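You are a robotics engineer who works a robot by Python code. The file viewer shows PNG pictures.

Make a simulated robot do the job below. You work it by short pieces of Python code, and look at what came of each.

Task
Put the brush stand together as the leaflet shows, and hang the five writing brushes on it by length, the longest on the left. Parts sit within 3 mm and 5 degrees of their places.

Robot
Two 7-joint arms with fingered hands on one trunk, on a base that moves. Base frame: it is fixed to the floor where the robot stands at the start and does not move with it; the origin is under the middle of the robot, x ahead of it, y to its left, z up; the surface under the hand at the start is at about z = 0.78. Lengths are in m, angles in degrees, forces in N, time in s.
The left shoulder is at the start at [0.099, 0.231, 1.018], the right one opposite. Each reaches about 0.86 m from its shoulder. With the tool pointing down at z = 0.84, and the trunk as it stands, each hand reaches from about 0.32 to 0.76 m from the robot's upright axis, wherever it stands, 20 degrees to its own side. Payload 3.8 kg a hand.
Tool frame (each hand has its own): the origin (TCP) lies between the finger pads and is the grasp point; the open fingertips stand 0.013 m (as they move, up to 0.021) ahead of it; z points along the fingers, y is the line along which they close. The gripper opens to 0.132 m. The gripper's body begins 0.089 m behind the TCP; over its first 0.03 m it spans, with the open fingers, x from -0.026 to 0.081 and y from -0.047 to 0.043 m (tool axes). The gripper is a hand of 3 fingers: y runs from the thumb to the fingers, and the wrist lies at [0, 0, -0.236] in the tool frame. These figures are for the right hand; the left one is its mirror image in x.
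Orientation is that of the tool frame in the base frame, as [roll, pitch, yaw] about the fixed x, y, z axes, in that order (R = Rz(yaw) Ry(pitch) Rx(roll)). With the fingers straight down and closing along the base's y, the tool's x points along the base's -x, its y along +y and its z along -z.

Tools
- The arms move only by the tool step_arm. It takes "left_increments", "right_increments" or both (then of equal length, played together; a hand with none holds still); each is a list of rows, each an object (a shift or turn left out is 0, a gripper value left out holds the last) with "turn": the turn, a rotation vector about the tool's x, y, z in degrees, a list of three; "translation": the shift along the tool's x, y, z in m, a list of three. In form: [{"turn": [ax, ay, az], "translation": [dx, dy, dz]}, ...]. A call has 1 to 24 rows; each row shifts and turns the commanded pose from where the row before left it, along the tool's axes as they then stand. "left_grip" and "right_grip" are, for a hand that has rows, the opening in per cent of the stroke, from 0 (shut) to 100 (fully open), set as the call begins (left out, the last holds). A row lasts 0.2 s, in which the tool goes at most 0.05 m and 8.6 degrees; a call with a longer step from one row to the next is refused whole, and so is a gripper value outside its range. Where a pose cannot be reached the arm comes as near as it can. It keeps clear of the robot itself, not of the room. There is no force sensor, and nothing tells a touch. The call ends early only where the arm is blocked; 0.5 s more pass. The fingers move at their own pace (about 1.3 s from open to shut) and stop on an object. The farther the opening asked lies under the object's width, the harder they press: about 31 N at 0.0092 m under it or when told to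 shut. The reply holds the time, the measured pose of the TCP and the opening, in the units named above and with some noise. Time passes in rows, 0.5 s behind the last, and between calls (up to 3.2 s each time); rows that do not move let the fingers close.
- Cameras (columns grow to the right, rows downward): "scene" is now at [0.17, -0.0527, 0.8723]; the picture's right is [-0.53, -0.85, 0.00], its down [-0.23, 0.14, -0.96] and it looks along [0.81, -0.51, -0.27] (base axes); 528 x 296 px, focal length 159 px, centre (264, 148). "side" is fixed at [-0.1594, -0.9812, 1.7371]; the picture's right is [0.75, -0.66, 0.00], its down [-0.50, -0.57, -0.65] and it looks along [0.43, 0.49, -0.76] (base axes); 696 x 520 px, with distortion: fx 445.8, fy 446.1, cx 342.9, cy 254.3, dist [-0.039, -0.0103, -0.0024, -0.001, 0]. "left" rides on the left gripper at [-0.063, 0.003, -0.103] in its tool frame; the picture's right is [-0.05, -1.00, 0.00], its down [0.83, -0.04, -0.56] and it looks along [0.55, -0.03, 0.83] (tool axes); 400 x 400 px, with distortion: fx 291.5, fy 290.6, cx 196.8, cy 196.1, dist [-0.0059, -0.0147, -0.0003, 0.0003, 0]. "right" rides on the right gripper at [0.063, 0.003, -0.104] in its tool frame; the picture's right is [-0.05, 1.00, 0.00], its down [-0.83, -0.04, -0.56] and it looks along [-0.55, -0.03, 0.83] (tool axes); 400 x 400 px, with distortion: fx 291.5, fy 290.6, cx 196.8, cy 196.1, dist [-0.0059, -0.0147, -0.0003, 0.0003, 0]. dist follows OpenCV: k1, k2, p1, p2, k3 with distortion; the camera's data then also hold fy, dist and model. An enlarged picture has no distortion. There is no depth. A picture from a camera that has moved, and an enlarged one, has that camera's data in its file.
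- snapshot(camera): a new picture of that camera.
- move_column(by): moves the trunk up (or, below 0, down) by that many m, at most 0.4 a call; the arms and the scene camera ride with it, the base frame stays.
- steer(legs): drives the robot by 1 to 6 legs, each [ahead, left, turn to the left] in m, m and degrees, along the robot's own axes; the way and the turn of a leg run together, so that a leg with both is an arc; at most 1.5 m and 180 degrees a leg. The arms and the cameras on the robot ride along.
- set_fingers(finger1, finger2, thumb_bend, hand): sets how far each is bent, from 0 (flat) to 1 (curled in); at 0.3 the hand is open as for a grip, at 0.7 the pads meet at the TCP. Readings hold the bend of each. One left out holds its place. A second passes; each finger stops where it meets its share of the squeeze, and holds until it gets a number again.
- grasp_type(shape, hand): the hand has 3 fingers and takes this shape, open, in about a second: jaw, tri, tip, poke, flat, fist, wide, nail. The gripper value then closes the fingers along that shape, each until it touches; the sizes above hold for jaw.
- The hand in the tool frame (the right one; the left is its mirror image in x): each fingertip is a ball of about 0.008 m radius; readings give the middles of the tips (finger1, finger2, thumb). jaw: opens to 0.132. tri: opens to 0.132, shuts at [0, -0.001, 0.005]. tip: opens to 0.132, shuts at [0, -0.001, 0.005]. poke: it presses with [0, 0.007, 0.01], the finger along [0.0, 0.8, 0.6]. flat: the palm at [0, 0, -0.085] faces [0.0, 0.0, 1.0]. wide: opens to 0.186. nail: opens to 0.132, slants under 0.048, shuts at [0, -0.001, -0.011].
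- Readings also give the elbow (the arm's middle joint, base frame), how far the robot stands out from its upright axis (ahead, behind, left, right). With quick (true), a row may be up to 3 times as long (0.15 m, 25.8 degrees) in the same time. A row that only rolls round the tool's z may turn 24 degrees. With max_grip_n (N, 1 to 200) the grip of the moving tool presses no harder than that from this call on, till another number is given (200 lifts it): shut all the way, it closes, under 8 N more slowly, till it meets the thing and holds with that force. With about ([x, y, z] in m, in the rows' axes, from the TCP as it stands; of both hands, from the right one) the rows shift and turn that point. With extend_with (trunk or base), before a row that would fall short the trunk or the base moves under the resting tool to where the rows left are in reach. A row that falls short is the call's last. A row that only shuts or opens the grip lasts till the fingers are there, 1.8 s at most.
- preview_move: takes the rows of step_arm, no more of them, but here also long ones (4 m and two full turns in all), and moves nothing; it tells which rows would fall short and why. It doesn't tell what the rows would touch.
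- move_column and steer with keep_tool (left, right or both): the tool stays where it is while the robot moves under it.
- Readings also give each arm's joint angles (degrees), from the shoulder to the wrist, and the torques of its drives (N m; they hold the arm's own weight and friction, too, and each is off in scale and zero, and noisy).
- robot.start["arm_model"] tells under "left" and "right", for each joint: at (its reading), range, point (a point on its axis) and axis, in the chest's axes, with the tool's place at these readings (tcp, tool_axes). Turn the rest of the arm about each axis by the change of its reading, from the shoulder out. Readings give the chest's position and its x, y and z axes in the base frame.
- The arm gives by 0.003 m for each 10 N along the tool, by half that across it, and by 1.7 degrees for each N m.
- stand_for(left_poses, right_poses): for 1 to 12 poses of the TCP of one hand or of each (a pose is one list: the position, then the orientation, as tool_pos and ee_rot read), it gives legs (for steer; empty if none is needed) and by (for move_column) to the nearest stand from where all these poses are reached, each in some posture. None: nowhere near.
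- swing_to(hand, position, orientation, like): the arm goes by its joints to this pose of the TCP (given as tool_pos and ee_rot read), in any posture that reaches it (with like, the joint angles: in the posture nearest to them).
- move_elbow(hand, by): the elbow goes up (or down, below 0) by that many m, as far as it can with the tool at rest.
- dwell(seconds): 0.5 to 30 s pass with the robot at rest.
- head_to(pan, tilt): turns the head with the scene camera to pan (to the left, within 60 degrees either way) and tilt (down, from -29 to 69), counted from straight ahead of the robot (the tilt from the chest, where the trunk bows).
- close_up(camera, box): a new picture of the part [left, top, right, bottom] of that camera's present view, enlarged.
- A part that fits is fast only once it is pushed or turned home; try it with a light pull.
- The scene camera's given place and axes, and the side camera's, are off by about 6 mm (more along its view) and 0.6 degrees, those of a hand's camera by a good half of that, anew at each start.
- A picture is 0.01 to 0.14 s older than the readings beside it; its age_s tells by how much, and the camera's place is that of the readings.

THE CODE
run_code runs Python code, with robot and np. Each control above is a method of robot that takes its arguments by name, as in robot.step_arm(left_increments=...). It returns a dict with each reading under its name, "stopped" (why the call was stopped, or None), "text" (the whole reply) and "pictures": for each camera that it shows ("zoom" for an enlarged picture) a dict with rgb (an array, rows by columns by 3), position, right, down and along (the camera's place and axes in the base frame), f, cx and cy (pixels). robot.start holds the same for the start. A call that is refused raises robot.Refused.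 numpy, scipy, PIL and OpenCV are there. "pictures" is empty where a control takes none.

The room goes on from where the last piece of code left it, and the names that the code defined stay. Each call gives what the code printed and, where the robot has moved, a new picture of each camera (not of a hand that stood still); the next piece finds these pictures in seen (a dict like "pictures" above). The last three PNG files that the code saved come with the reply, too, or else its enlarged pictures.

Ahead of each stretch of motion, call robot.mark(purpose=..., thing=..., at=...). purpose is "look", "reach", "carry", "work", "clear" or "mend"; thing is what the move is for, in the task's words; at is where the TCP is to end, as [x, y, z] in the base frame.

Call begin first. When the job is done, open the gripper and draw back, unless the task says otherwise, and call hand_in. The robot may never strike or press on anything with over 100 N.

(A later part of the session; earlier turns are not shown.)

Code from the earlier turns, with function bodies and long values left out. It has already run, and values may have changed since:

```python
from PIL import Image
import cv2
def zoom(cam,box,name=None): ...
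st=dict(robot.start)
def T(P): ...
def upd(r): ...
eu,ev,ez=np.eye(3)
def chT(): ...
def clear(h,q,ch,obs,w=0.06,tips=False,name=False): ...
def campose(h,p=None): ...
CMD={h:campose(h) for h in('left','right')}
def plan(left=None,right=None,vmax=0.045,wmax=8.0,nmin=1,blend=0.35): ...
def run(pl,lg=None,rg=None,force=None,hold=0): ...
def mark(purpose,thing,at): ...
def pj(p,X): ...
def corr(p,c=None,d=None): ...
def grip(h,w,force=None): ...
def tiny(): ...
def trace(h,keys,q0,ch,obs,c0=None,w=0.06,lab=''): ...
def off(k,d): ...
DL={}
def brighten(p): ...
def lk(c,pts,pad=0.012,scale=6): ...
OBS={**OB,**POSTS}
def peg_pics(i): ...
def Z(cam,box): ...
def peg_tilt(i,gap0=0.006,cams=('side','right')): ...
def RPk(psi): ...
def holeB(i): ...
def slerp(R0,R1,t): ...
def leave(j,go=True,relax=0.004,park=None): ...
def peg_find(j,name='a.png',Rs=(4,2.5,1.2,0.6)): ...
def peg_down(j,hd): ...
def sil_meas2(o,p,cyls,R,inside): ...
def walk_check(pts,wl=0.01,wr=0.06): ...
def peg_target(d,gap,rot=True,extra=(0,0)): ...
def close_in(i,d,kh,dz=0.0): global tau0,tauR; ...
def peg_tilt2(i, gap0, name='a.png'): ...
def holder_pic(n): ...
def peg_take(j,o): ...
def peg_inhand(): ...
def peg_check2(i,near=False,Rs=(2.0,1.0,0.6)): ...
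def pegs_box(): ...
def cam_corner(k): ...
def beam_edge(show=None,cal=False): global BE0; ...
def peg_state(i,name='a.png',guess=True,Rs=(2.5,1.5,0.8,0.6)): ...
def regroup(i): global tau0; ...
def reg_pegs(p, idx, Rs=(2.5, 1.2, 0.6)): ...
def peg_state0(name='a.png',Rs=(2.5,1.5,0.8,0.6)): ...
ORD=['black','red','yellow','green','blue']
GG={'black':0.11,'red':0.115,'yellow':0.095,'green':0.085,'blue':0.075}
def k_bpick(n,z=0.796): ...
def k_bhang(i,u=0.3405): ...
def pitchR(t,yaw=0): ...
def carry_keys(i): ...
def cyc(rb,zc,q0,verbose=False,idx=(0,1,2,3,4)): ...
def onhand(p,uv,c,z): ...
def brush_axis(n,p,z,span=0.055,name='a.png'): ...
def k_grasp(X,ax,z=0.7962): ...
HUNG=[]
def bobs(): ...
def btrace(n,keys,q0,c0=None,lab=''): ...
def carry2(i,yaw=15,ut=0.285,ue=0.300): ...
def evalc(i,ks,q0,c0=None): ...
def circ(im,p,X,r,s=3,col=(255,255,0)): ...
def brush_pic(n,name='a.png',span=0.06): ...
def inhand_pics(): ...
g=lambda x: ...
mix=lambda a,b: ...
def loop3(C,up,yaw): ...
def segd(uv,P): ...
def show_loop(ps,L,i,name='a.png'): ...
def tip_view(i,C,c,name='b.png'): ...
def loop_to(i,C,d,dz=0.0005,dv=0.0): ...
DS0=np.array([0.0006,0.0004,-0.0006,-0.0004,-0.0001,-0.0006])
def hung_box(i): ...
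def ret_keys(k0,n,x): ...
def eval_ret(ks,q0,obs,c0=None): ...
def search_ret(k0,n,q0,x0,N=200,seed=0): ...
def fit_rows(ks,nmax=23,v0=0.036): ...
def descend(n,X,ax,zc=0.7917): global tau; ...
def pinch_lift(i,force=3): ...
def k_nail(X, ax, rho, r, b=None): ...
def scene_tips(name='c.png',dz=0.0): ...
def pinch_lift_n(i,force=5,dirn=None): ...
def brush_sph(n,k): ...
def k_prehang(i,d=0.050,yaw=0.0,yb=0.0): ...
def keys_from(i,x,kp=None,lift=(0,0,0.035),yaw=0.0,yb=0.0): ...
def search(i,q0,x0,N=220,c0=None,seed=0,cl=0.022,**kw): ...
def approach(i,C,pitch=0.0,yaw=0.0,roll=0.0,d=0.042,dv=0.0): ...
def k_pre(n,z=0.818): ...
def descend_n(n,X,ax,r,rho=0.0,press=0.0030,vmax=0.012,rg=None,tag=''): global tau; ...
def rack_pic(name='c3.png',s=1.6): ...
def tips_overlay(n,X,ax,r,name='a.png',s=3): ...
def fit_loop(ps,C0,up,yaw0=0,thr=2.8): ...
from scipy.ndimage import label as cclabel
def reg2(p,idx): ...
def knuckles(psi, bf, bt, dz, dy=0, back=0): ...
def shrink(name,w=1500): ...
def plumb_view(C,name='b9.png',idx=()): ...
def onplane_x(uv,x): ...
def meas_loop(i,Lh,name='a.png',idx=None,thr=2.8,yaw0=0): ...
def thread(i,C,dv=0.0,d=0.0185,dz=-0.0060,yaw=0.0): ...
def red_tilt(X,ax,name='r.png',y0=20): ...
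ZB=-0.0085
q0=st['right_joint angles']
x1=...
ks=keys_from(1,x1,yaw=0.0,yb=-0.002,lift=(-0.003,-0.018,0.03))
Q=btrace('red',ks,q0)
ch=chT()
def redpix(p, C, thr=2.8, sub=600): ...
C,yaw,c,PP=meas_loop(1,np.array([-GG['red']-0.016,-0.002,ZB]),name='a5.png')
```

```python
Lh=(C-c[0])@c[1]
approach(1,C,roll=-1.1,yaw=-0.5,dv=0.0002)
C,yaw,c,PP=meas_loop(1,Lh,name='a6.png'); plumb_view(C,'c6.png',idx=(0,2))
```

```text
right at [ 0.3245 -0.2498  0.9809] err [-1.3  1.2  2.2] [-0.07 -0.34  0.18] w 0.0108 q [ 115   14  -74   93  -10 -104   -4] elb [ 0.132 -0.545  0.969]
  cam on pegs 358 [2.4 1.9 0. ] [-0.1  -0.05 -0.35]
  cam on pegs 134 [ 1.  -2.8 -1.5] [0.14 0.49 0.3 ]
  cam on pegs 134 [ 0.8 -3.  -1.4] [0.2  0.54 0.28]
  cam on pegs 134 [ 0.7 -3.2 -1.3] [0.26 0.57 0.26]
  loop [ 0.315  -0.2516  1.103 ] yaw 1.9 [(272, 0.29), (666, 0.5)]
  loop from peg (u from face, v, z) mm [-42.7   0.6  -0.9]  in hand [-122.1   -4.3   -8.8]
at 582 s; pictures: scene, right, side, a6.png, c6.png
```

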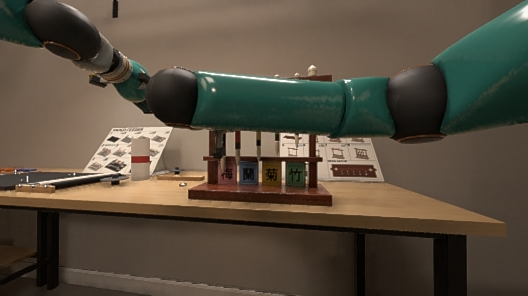

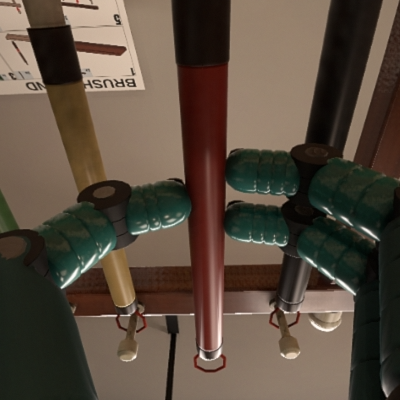

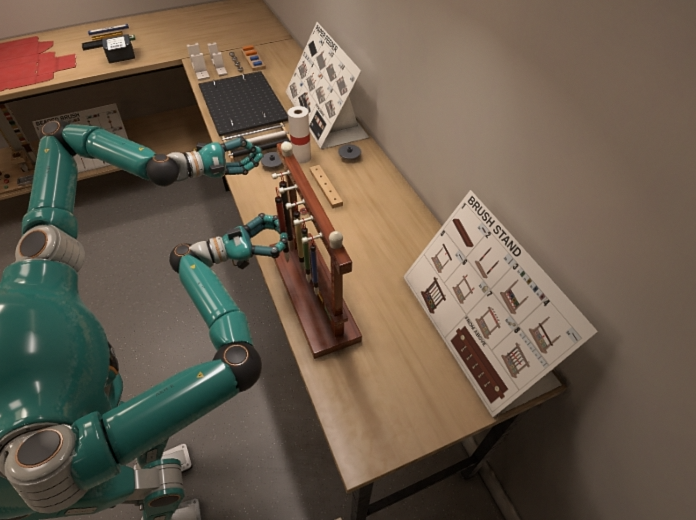

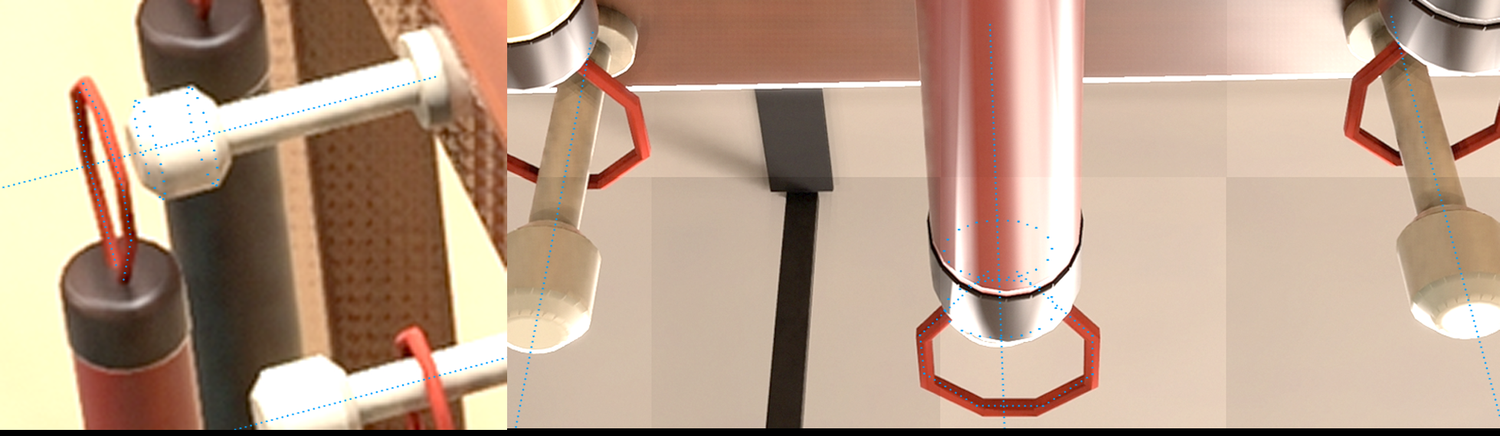

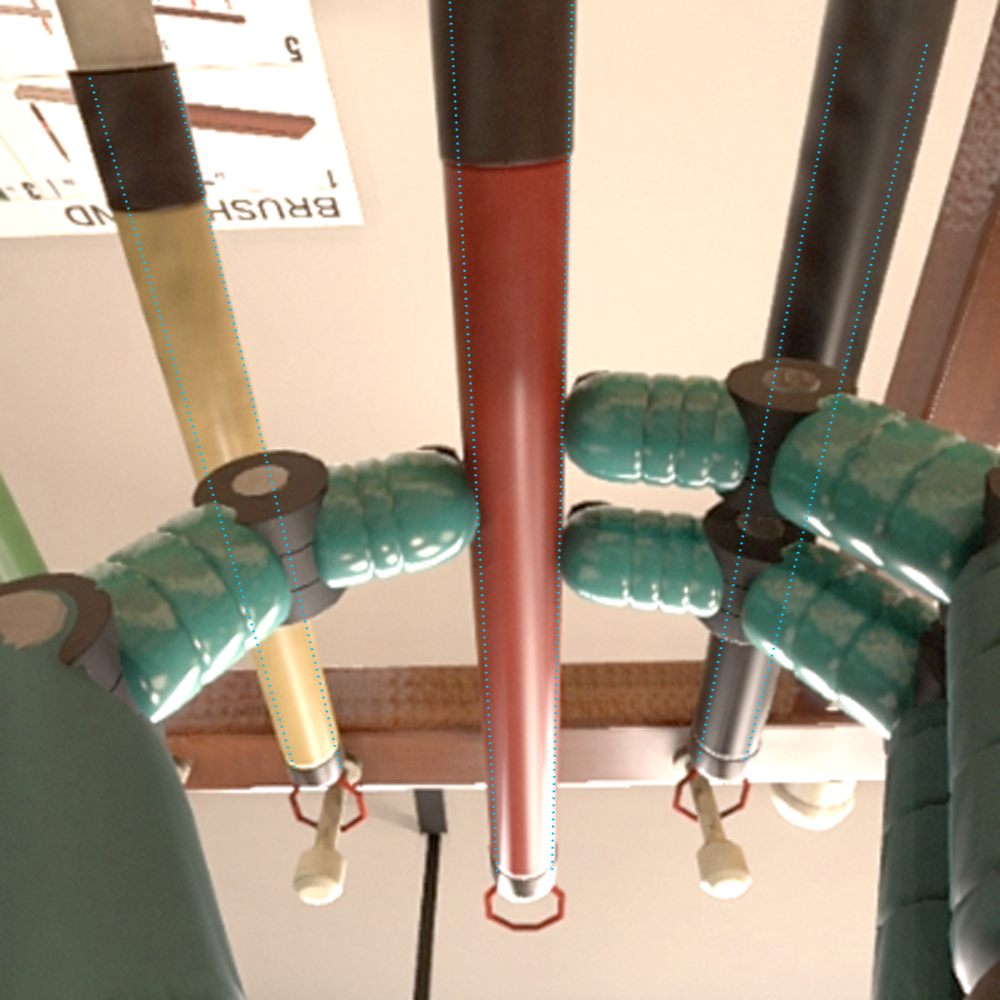

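```python
Lh=(C-c[0])@c[1]
thread(1,C,dv=-0.0003,d=0.0190,dz=-0.0062)
C,yaw,c,PP=meas_loop(1,Lh,name='a7.png',idx=[0,1,2])
pz=tip_view(1,C,c,'b7.png'); plumb_view(C,'c7.png',idx=(0,2))
```

```text
right at [ 0.348  -0.2522  0.9745] err [-1.5 -0.3  1.1] [-0.15 -0.34  0.13] w 0.0108 q [ 115   14  -74   90   -9 -100   -2] elb [ 0.135 -0.547  0.971]
  cam on pegs 377 [2.1 1.8 0.3] [-0.1  -0.04 -0.35]
  cam on pegs 123 [ 1.  -3.4 -0.5] [0.32 0.68 0.23]
  cam on pegs 137 [ 0.6 -3.4 -1.4] [0.37 0.69 0.14]
  cam on pegs 129 [ 0.6 -3.7 -1.3] [0.42 0.73 0.07]
  loop [ 0.3391 -0.2532  1.0974] yaw 1.9 [(409, 0.38), (667, 0.43)]
  loop from peg (u from face, v, z) mm [-18.6  -1.1  -6.4]  in hand [-122.9   -3.8   -8.2]
at 584 s; pictures: scene, right, side, a7.png, b7.png, c7.png
```

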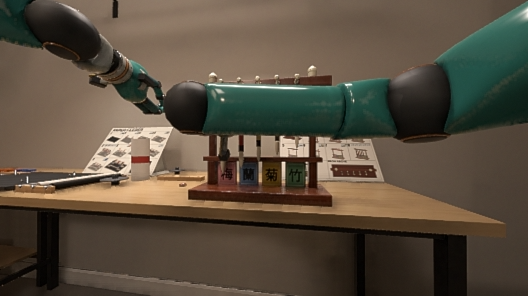

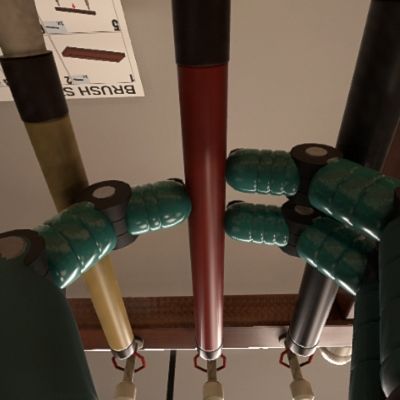

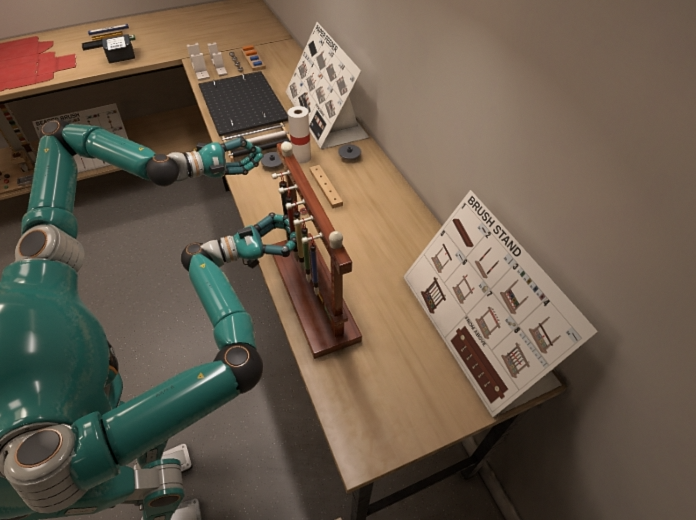

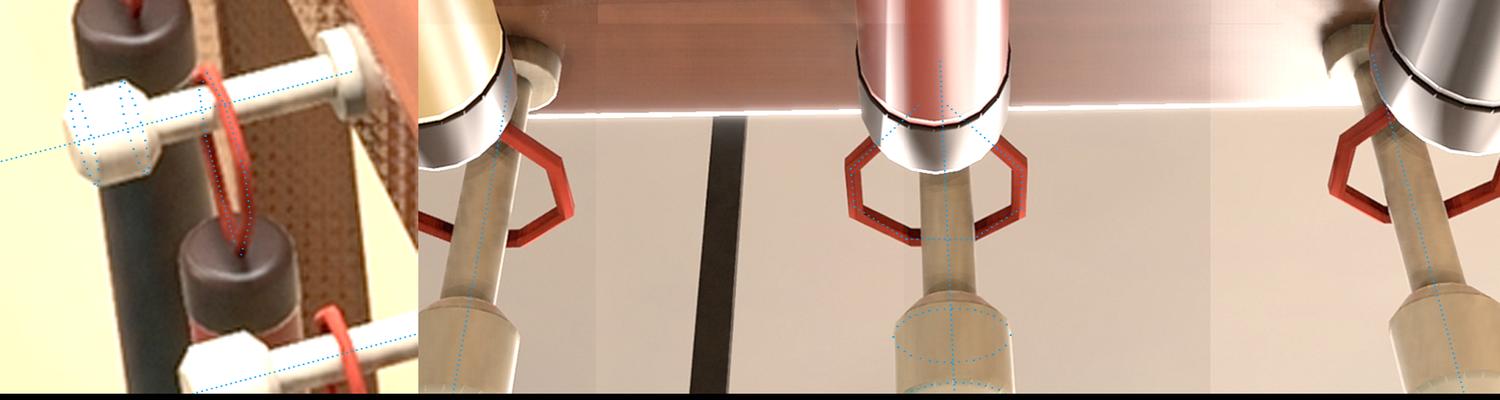

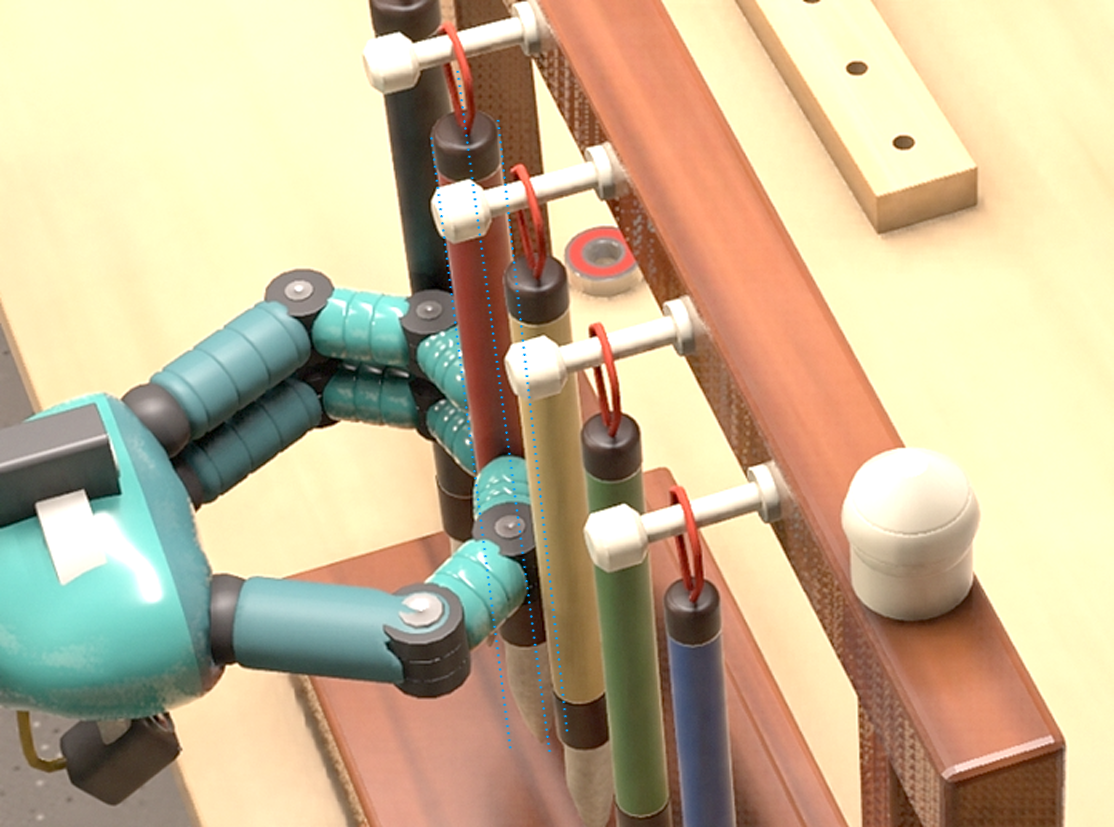

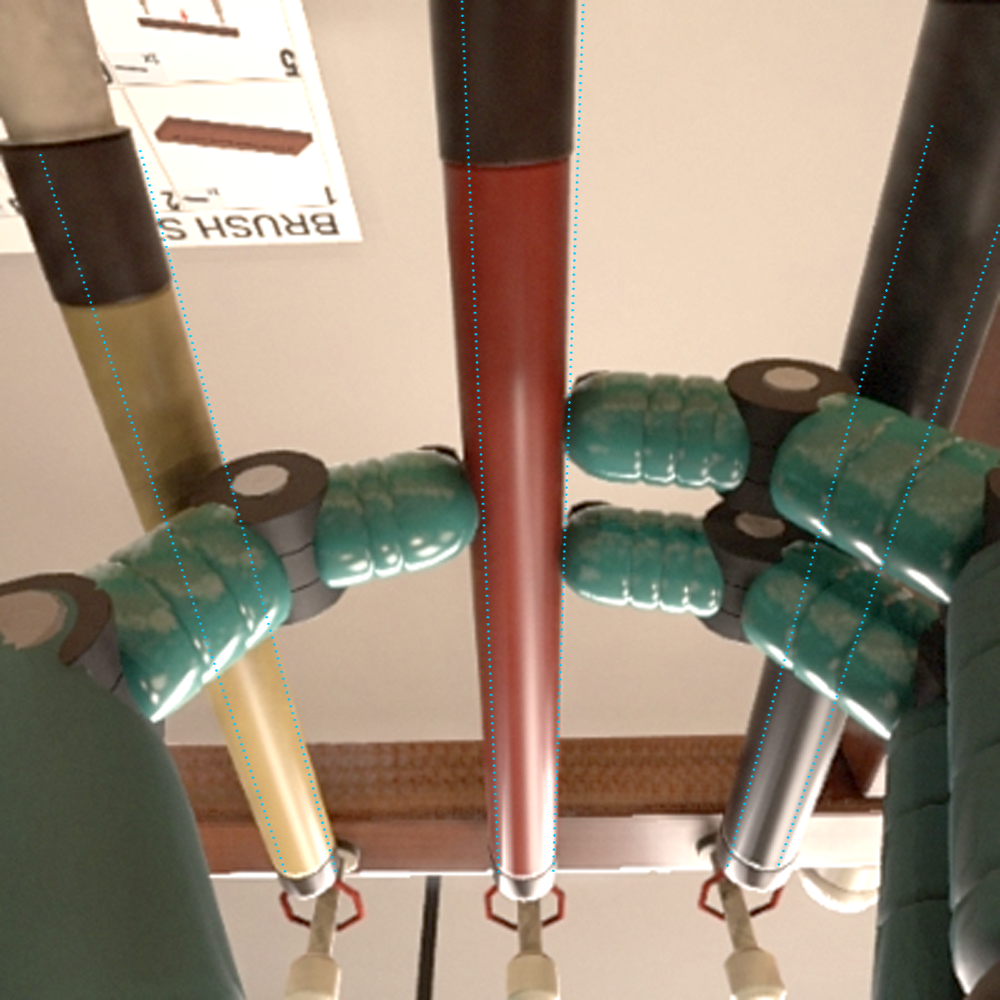

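```python
run(plan(right=[off(CMD['right'],(0,0.0014,0.0))]))
mark('clear','red brush',campose('right')[0]-eu*0.10)
grip('right',0.0170); HUNG.append(1); OBS['hung1']=hung_box(1)
C,yaw,c,PP=meas_loop(1,Lh,name='a8.png',idx=[0,1,2]); plumb_view(C,'c8.png',idx=(0,2))
```

```text
right at [ 0.3466 -0.2501  0.9733] err [-2.9  0.3  0. ] [-0.02 -0.28  0.14] w 0.0108 q [ 115   14  -74   89   -9 -100   -2] elb [ 0.132 -0.546  0.97 ]
right at [ 0.3466 -0.2503  0.9736] err [-2.9  0.1  0.2] [-0.03 -0.29  0.13] w 0.016 q [ 115   14  -74   89   -9 -100   -2] elb [ 0.132 -0.546  0.97 ]
   tips [[0.012, 0.016, -0.0094], [-0.0117, 0.0162, -0.0104], [0.0008, -0.0183, -0.0122]]
  cam on pegs 375 [1.9 1.7 0.6] [-0.11 -0.03 -0.33]
  cam on pegs 135 [ 1.4 -3.7  0.7] [ 0.48  0.63 -0.13]
  cam on pegs 133 [ 1.3 -3.9  0.8] [ 0.52  0.6  -0.27]
  cam on pegs 140 [ 1.2 -4.   0.9] [ 0.55  0.54 -0.42]
  loop [ 0.3397 -0.2516  1.0975] yaw 2.5 [(353, 0.41), (644, 0.39)]
  loop from peg (u from face, v, z) mm [-18.    0.6  -6.3]  in hand [-123.9   -3.7   -6.4]
at 585 s; pictures: scene, right, side, a8.png, c8.png
```

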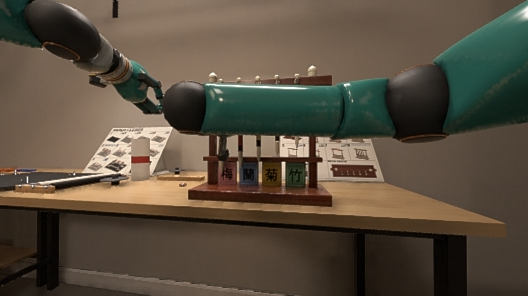

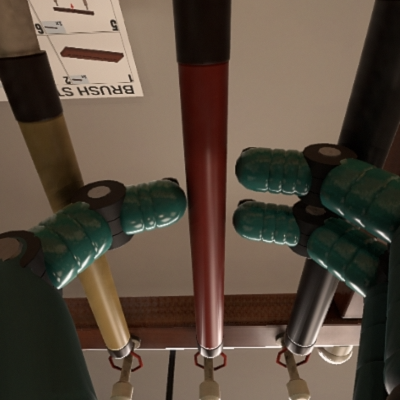

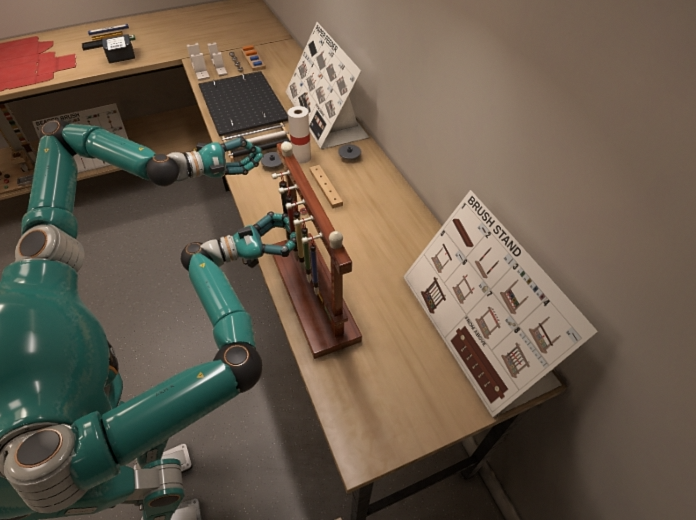

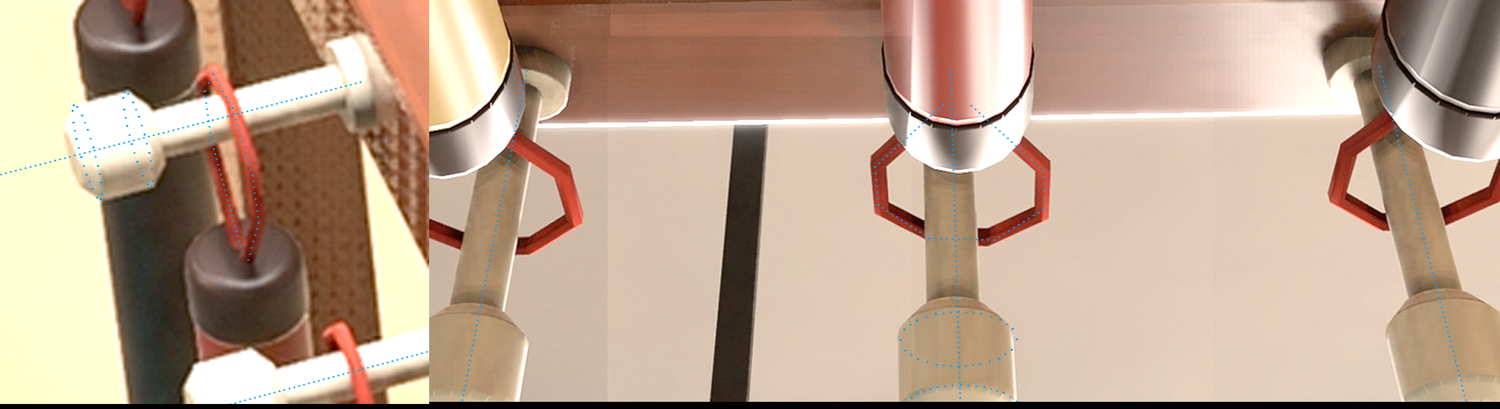

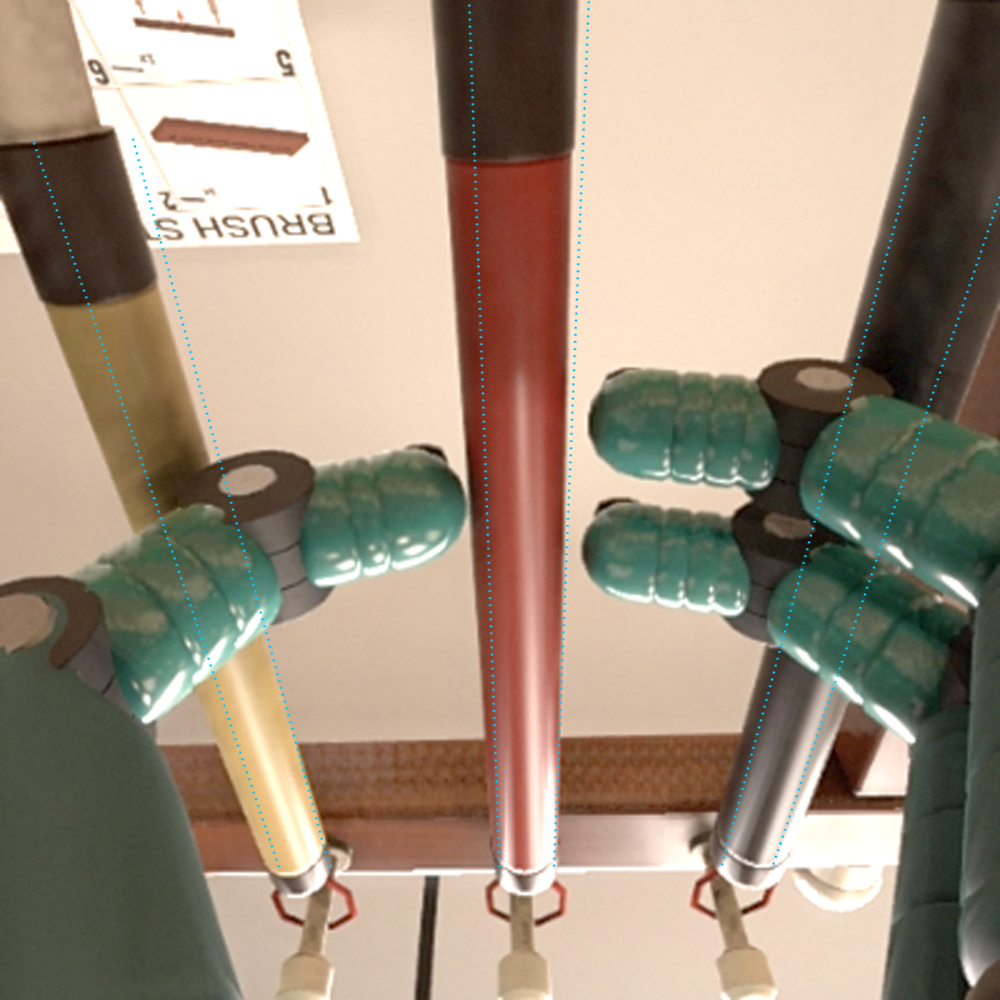

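```python
k0=CMD['right']; kb=off(k0,(-0.050,-0.002,0))
kr=[(np.array([0.28,-0.36,0.975]),pitchR(86,4)),(np.array([0.275,-0.52,0.975]),pitchR(64,8)),(np.array([0.30,-0.64,0.96]),pitchR(42,4))]
q1=trace('right',[kb],st['right_joint angles'],chT(),OBS,w=0.02); trace('right',kr,q1,chT(),OBS,c0=kb,w=0.09)
kl=CMD['left']; print(kl)
for d in((-0.05,0.04,-0.02),(-0.06,0.06,0.0),(-0.04,0.07,-0.03)): trace('left',[off(kl,d)],st['left_joint angles'],chT(),OBS,w=0.09,lab=str(d))
tiny()
```

```text
right 2 rows q [ 114   13  -75   97  -10 -109   -3] elb [ 0.13 -0.54  0.97] min clear 49 hung0 @0 end 68 margin 6 jump 5 err 0.0
 right 11 rows q [ 93  82 -34 124  68 -87 -32] elb [ 0.01 -0.9   1.03] min clear 72 hung0 @0 end 133 margin 4 jump 12 err 0.1
(array([ 0.3231, -0.0205,  1.0481]), array([[ 0.1677, -0.1708,  0.9709],
       [-0.9858, -0.0304,  0.1649],
       [ 0.0013, -0.9848, -0.1734]]))
(-0.05, 0.04, -0.02) left 2 rows q [133 126 -99 140  20 -50 -92] elb [-0.2   0.15  1.09] min clear 134 stand_beam @0 end 158 margin 4 jump 8 err 0.0
(-0.06, 0.06, 0.0) left 3 rows q [ 134  130  -96  138   28  -46 -100] elb [-0.23  0.15  1.08] min clear 127 stand_beam @0 end 179 margin 5 jump 7 err 0.0
(-0.04, 0.07, -0.03) left 3 rows q [ 131  127 -101  135   17  -43  -91] elb [-0.21  0.15  1.09] min clear 124 stand_beam @0 end 173 margin 9 jump 5 err 0.0
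at 585 s; pictures: z.png
```

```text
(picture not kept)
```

```python
mark('clear','brush stand',kr[-1][0])
run(plan(right=[kb],vmax=0.016))
run(plan(right=kr,left=[off(CMD['left'],(-0.04,0.07,-0.03))],vmax=0.045),lg=0.132,rg=0.132,force=200,hold=2)
DL['side']=DS0.copy()
pz=rack_pic('c3.png',s=1.2)
ps=lk('side',[holeB(0)+(-0.05,0.1,0.06),holeB(4)+(0.03,-0.1,0.06),(0.30,-0.12,0.78),(0.42,-0.50,0.78),(0.30,-0.50,0.78)],0.005,scale=5)
im=Image.fromarray(brighten(ps)['rgb']); print(im.size); im.save('b3.png')
```

```text
right at [ 0.2984 -0.2521  0.9746] err [-1.1  0.4  1.2] [-0.14 -0.29  0.22] w 0.0166 q [ 114   13  -75   97  -11 -109   -4] elb [ 0.131 -0.541  0.966]
left at [0.2822 0.0495 1.0189] err [-0.9  0.   0.8] [-0.   -0.06  0.13] w 0.1316 q [130 127 -98 135  18 -43 -92] elb [-0.208  0.151  1.085]
right at [ 0.3003 -0.6395  0.9613] err [0.3 0.5 1.3] [ 0.09 -0.17  0.21] w 0.1307 q [ 95  83 -34 124  69 -87 -32] elb [ 0.01  -0.899  1.034]
(590, 1185)
at 589 s; pictures: scene, right, left, side, c3.png, b3.png
```

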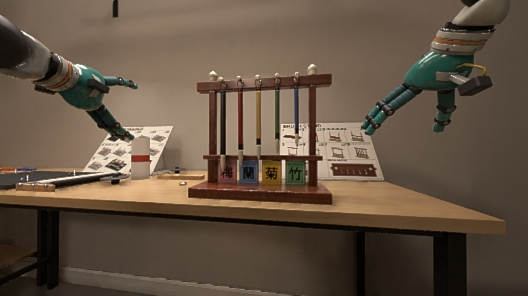

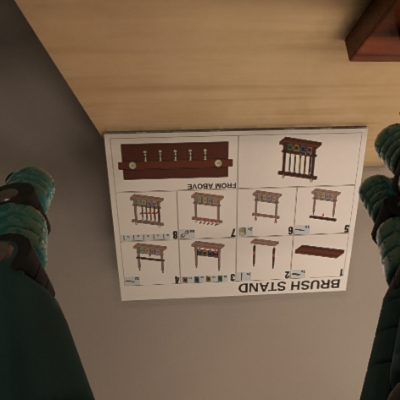

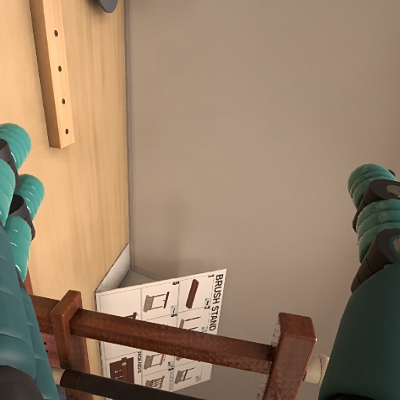

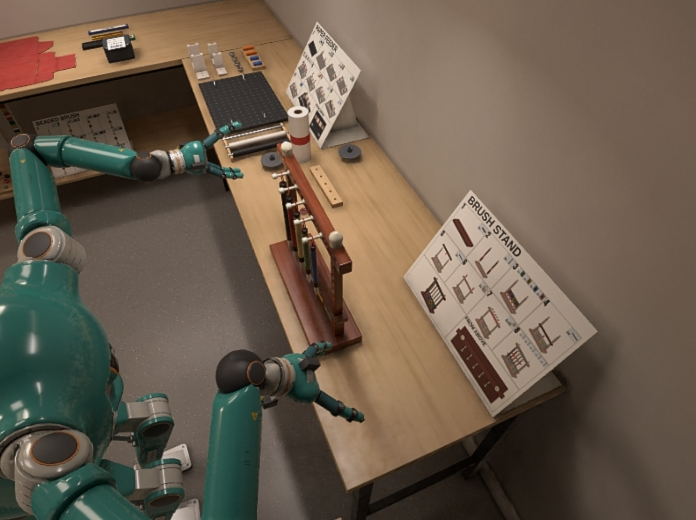

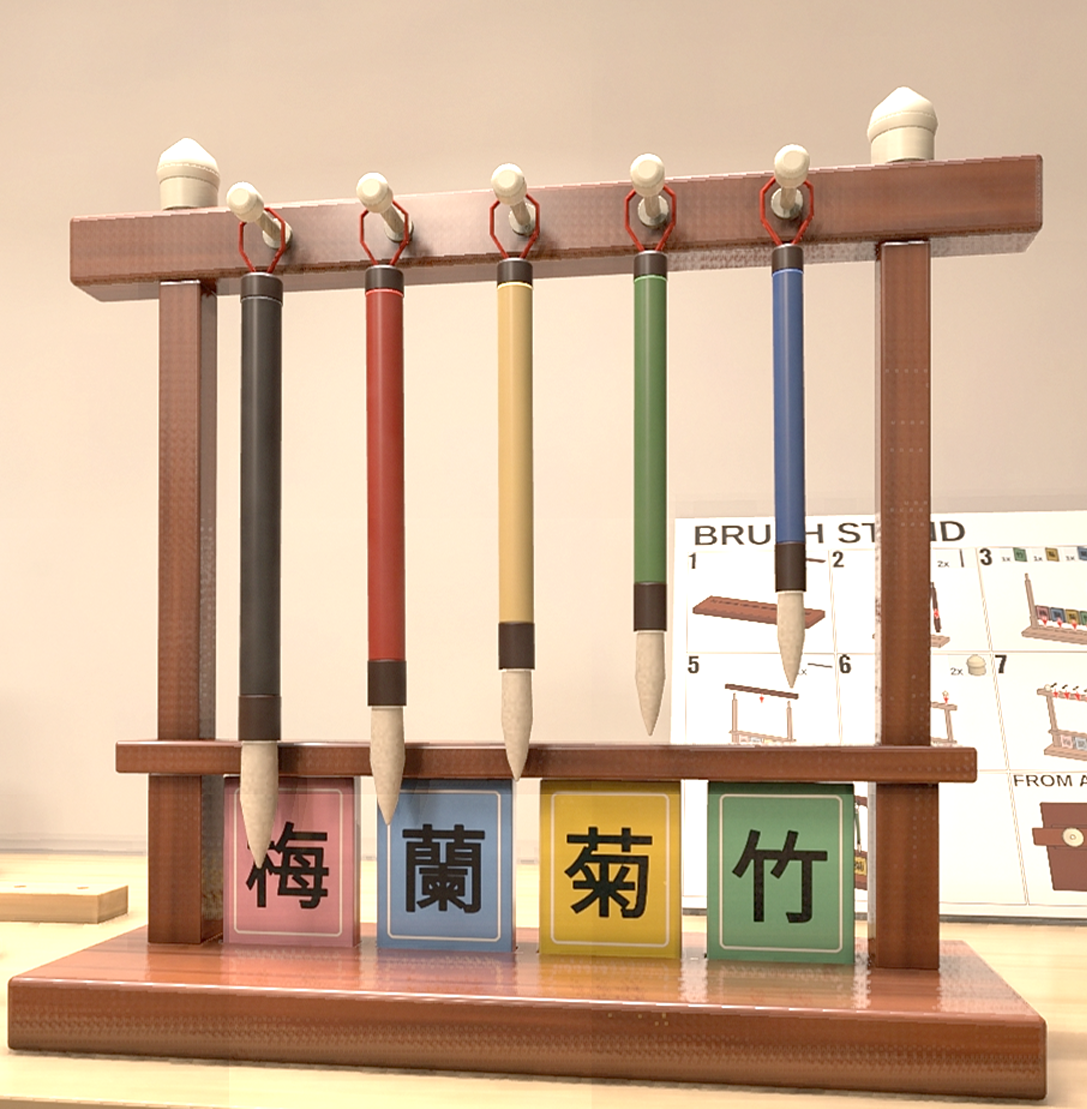

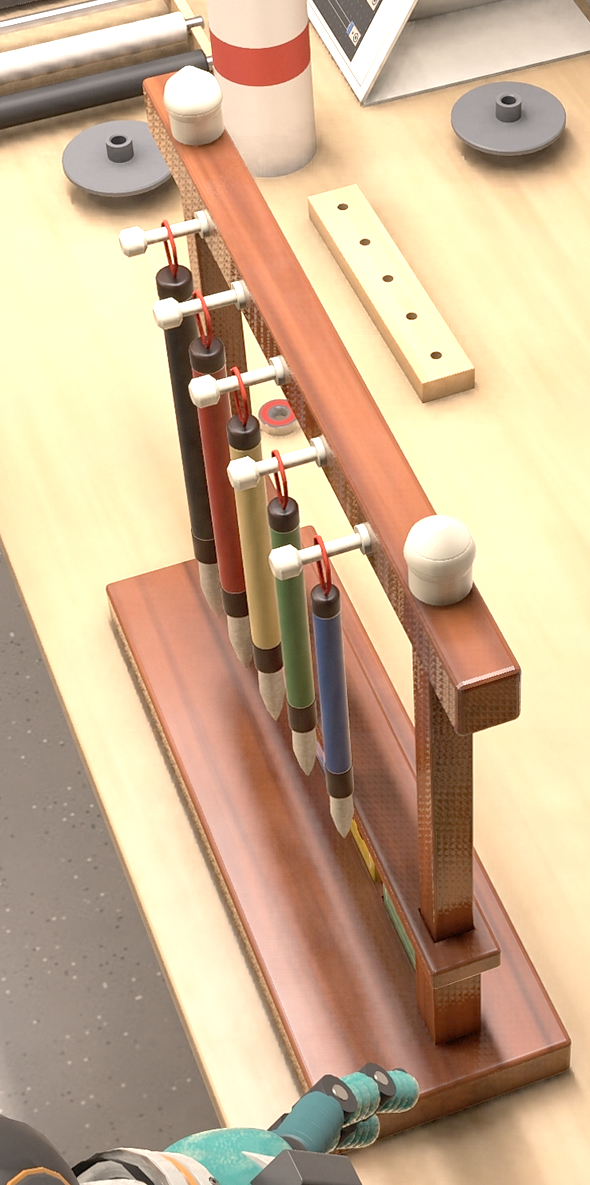

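```python
a=zoom('right',[240,128,340,190])['rgb']; b_=zoom('right',[112,188,178,246])['rgb']; c_=zoom('right',[112,135,240,195])['rgb']
ims=[cv2.resize(g(x)[::-1,::-1],(int(x.shape[1]*420/x.shape[0]),420),interpolation=cv2.INTER_CUBIC) for x in(a,b_,c_)]
top=np.hstack(ims[:2]); bot=cv2.resize(ims[2],(top.shape[1],int(420*top.shape[1]/ims[2].shape[1])))
Image.fromarray(np.vstack([top,bot])).save('l.png')
DL['side']=DS0.copy()
ps=lk('side',[holeB(0)+(-0.045,0.02,0.015),holeB(4)+(0.01,-0.02,-0.035),holeB(4)+(-0.045,-0.02,-0.035)],0.008); reg_pegs(ps,range(5))
sc_=lk('scene',[holeB(0)+(-0.04,0.09,0.06),holeB(4)+(-0.04,-0.09,0.06),holeB(0)+(0,0.09,-0.04),holeB(4)+(0,-0.09,-0.04)],0.004); reg_pegs(sc_,range(5))
for j in range(5):
    Cj,yj,Lj=fit_loop([ps,sc_],holeB(j)+(-0.018,0,-0.006),ez,thr=2.6); print(ORD[j],((Cj-holeB(j))*1000).round(1))
Image.fromarray(cv2.resize(brighten(sc_)['rgb'],None,fx=1.6,fy=1.6,interpolation=cv2.INTER_CUBIC)).save('t.png'); shrink('t.png')
Image.fromarray(cv2.resize(brighten(ps)['rgb'],None,fx=1.5,fy=1.5,interpolation=cv2.INTER_CUBIC)).save('s.png')
```

```text
cam on pegs 575 [ 3.7  2.  -1.5] [-0.06 -0.13 -0.36]
  cam on pegs 354 [ 1.8 -1.5  2.6] [-0.46 -0.16  0.02]
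  loop [ 0.3404 -0.2     1.0967] yaw -1.6 [(153, 0.32), (200, 0.42)]
black [-16.9   0.2  -6.9]
  loop [ 0.3399 -0.2511  1.097 ] yaw 0.8 [(238, 0.41), (173, 0.41)]
red [-17.7   1.   -6.8]
  loop [ 0.3397 -0.3036  1.0974] yaw 0.3 [(498, 0.61), (210, 0.35)]
yellow [-18.2   0.6  -6.6]
  loop [ 0.3399 -0.3562  1.0975] yaw -2.9 [(193, 0.34), (321, 0.38)]
green [-18.4  -0.1  -6.7]
  loop [ 0.3403 -0.4074  1.0976] yaw -3.1 [(333, 0.36), (360, 0.47)]
blue [-18.3   0.7  -6.7]
at 589 s; pictures: l.png, t.png, s.png
```

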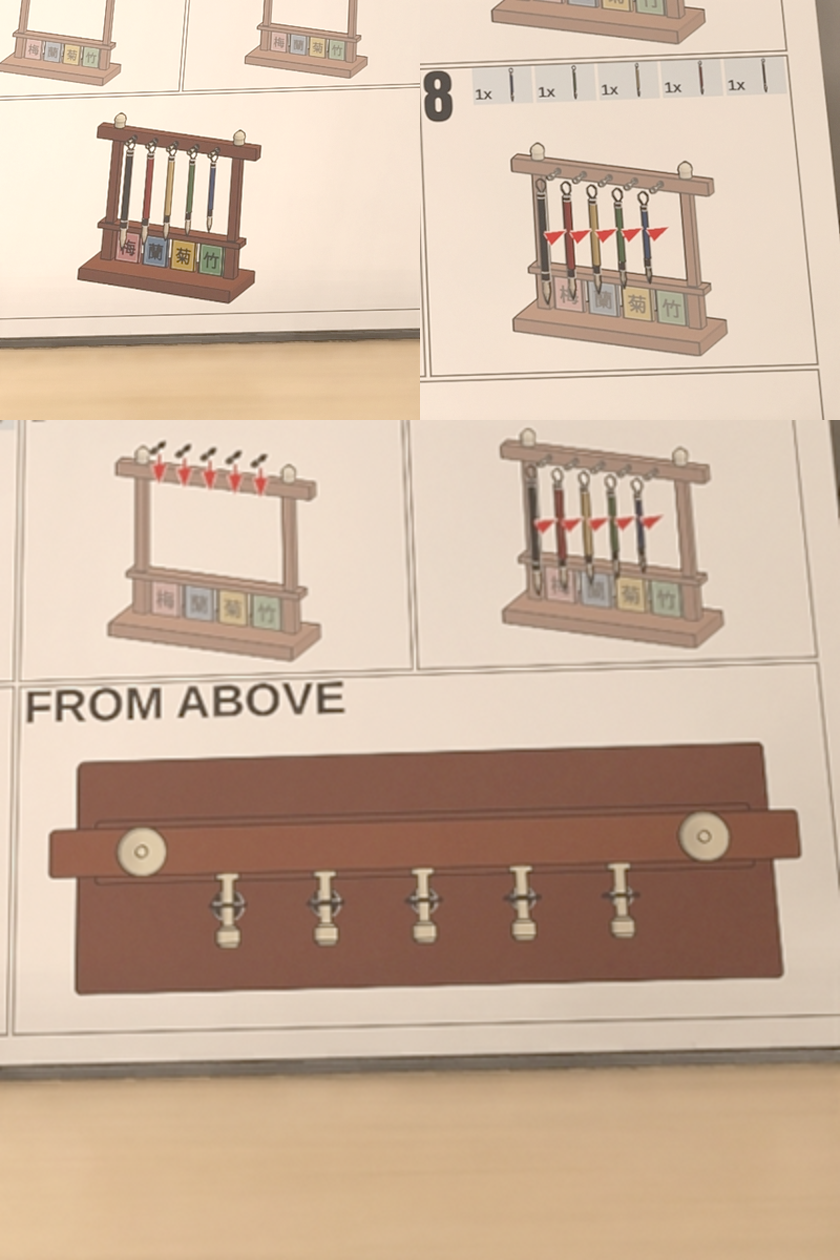

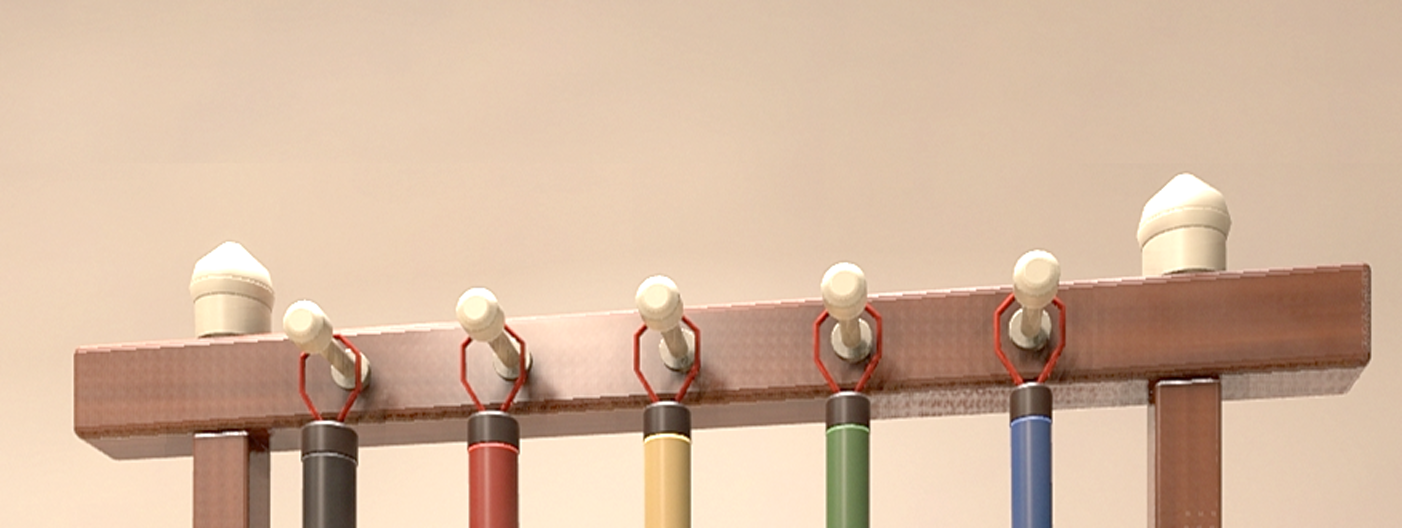

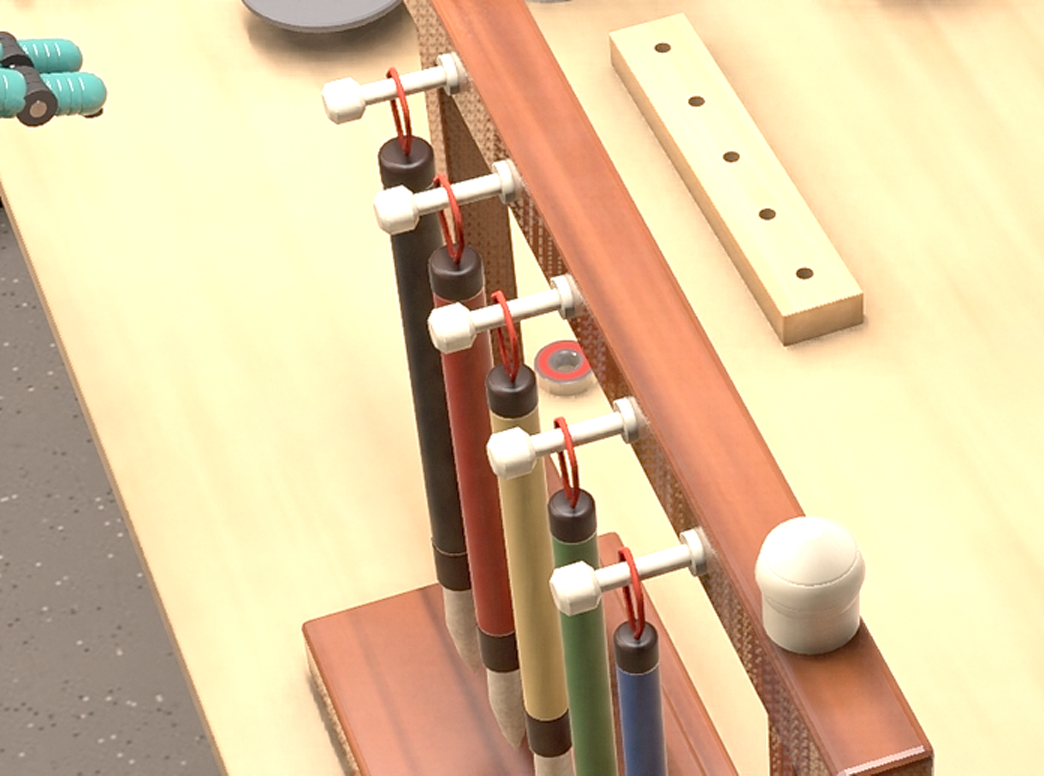

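```python
upd(robot.dwell(seconds=4.0)); s0=zoom('scene',[190,110,340,194])['rgb']; t0=zoom('side',[255,160,400,300])['rgb']
upd(robot.dwell(seconds=0.6)); s1=zoom('scene',[190,110,340,194])['rgb']; t1=zoom('side',[255,160,400,300])['rgb']
Image.fromarray(cv2.resize(mix(s0,s1),None,fx=2,fy=2)).save('m.png'); Image.fromarray(cv2.resize(mix(t0,t1),None,fx=1.5,fy=1.5)).save('n.png')
```

```text
at 594 s; pictures: scene, side, m.png, n.png
```

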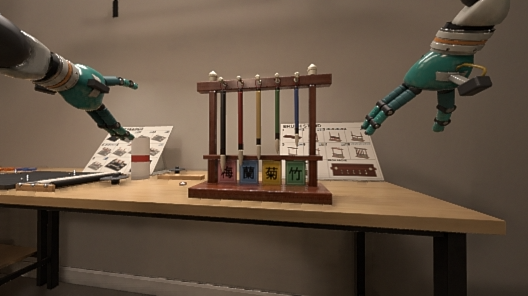

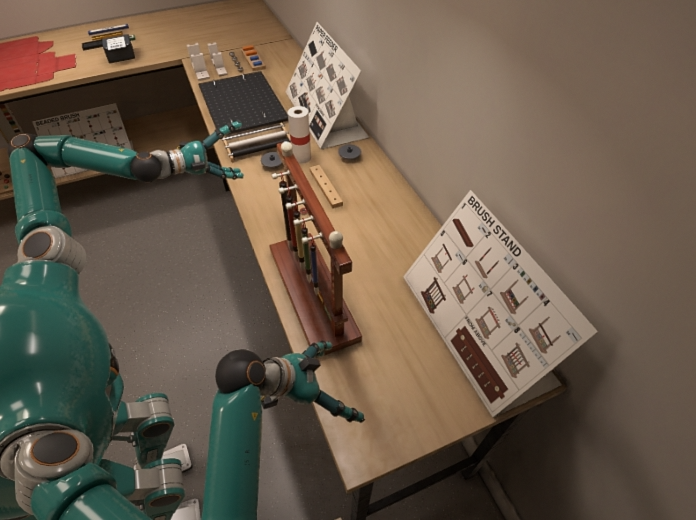

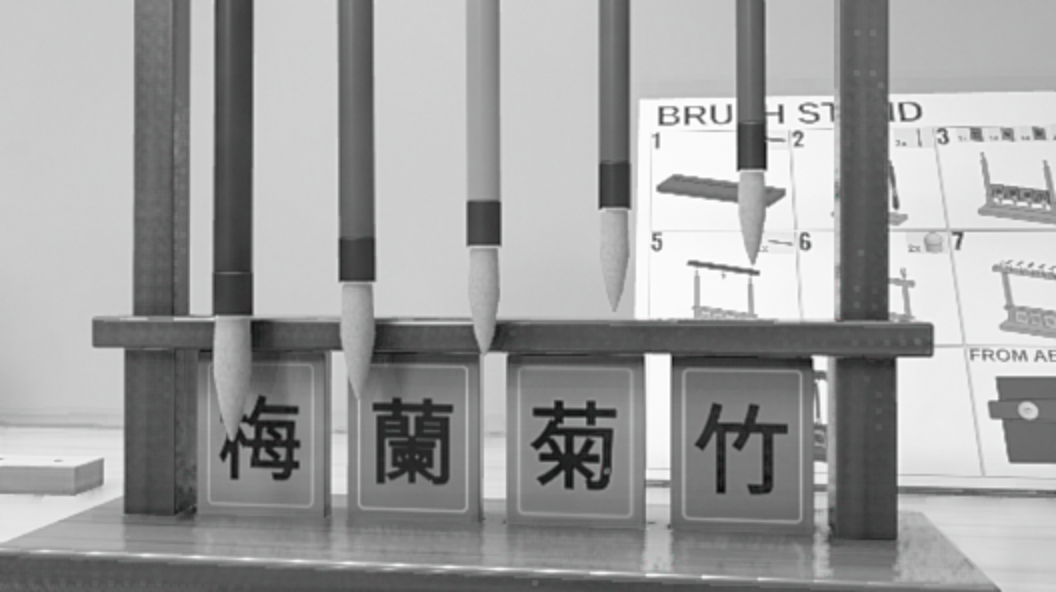

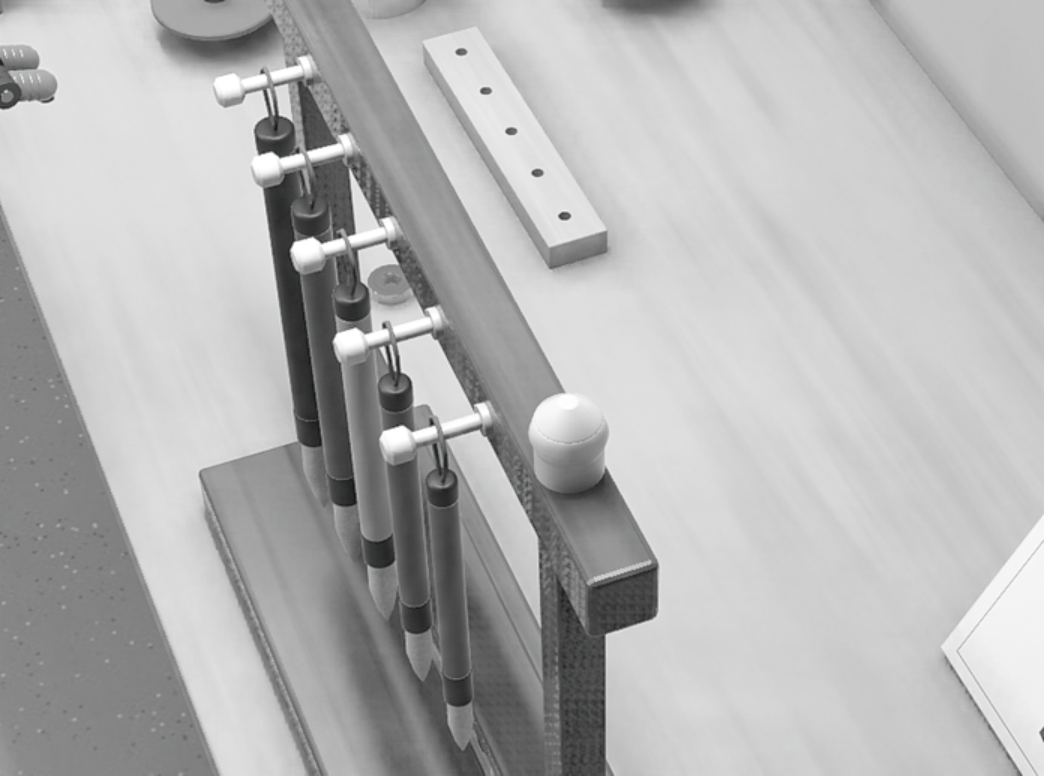

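Request:
hand_in()

```text
Handed in.
```

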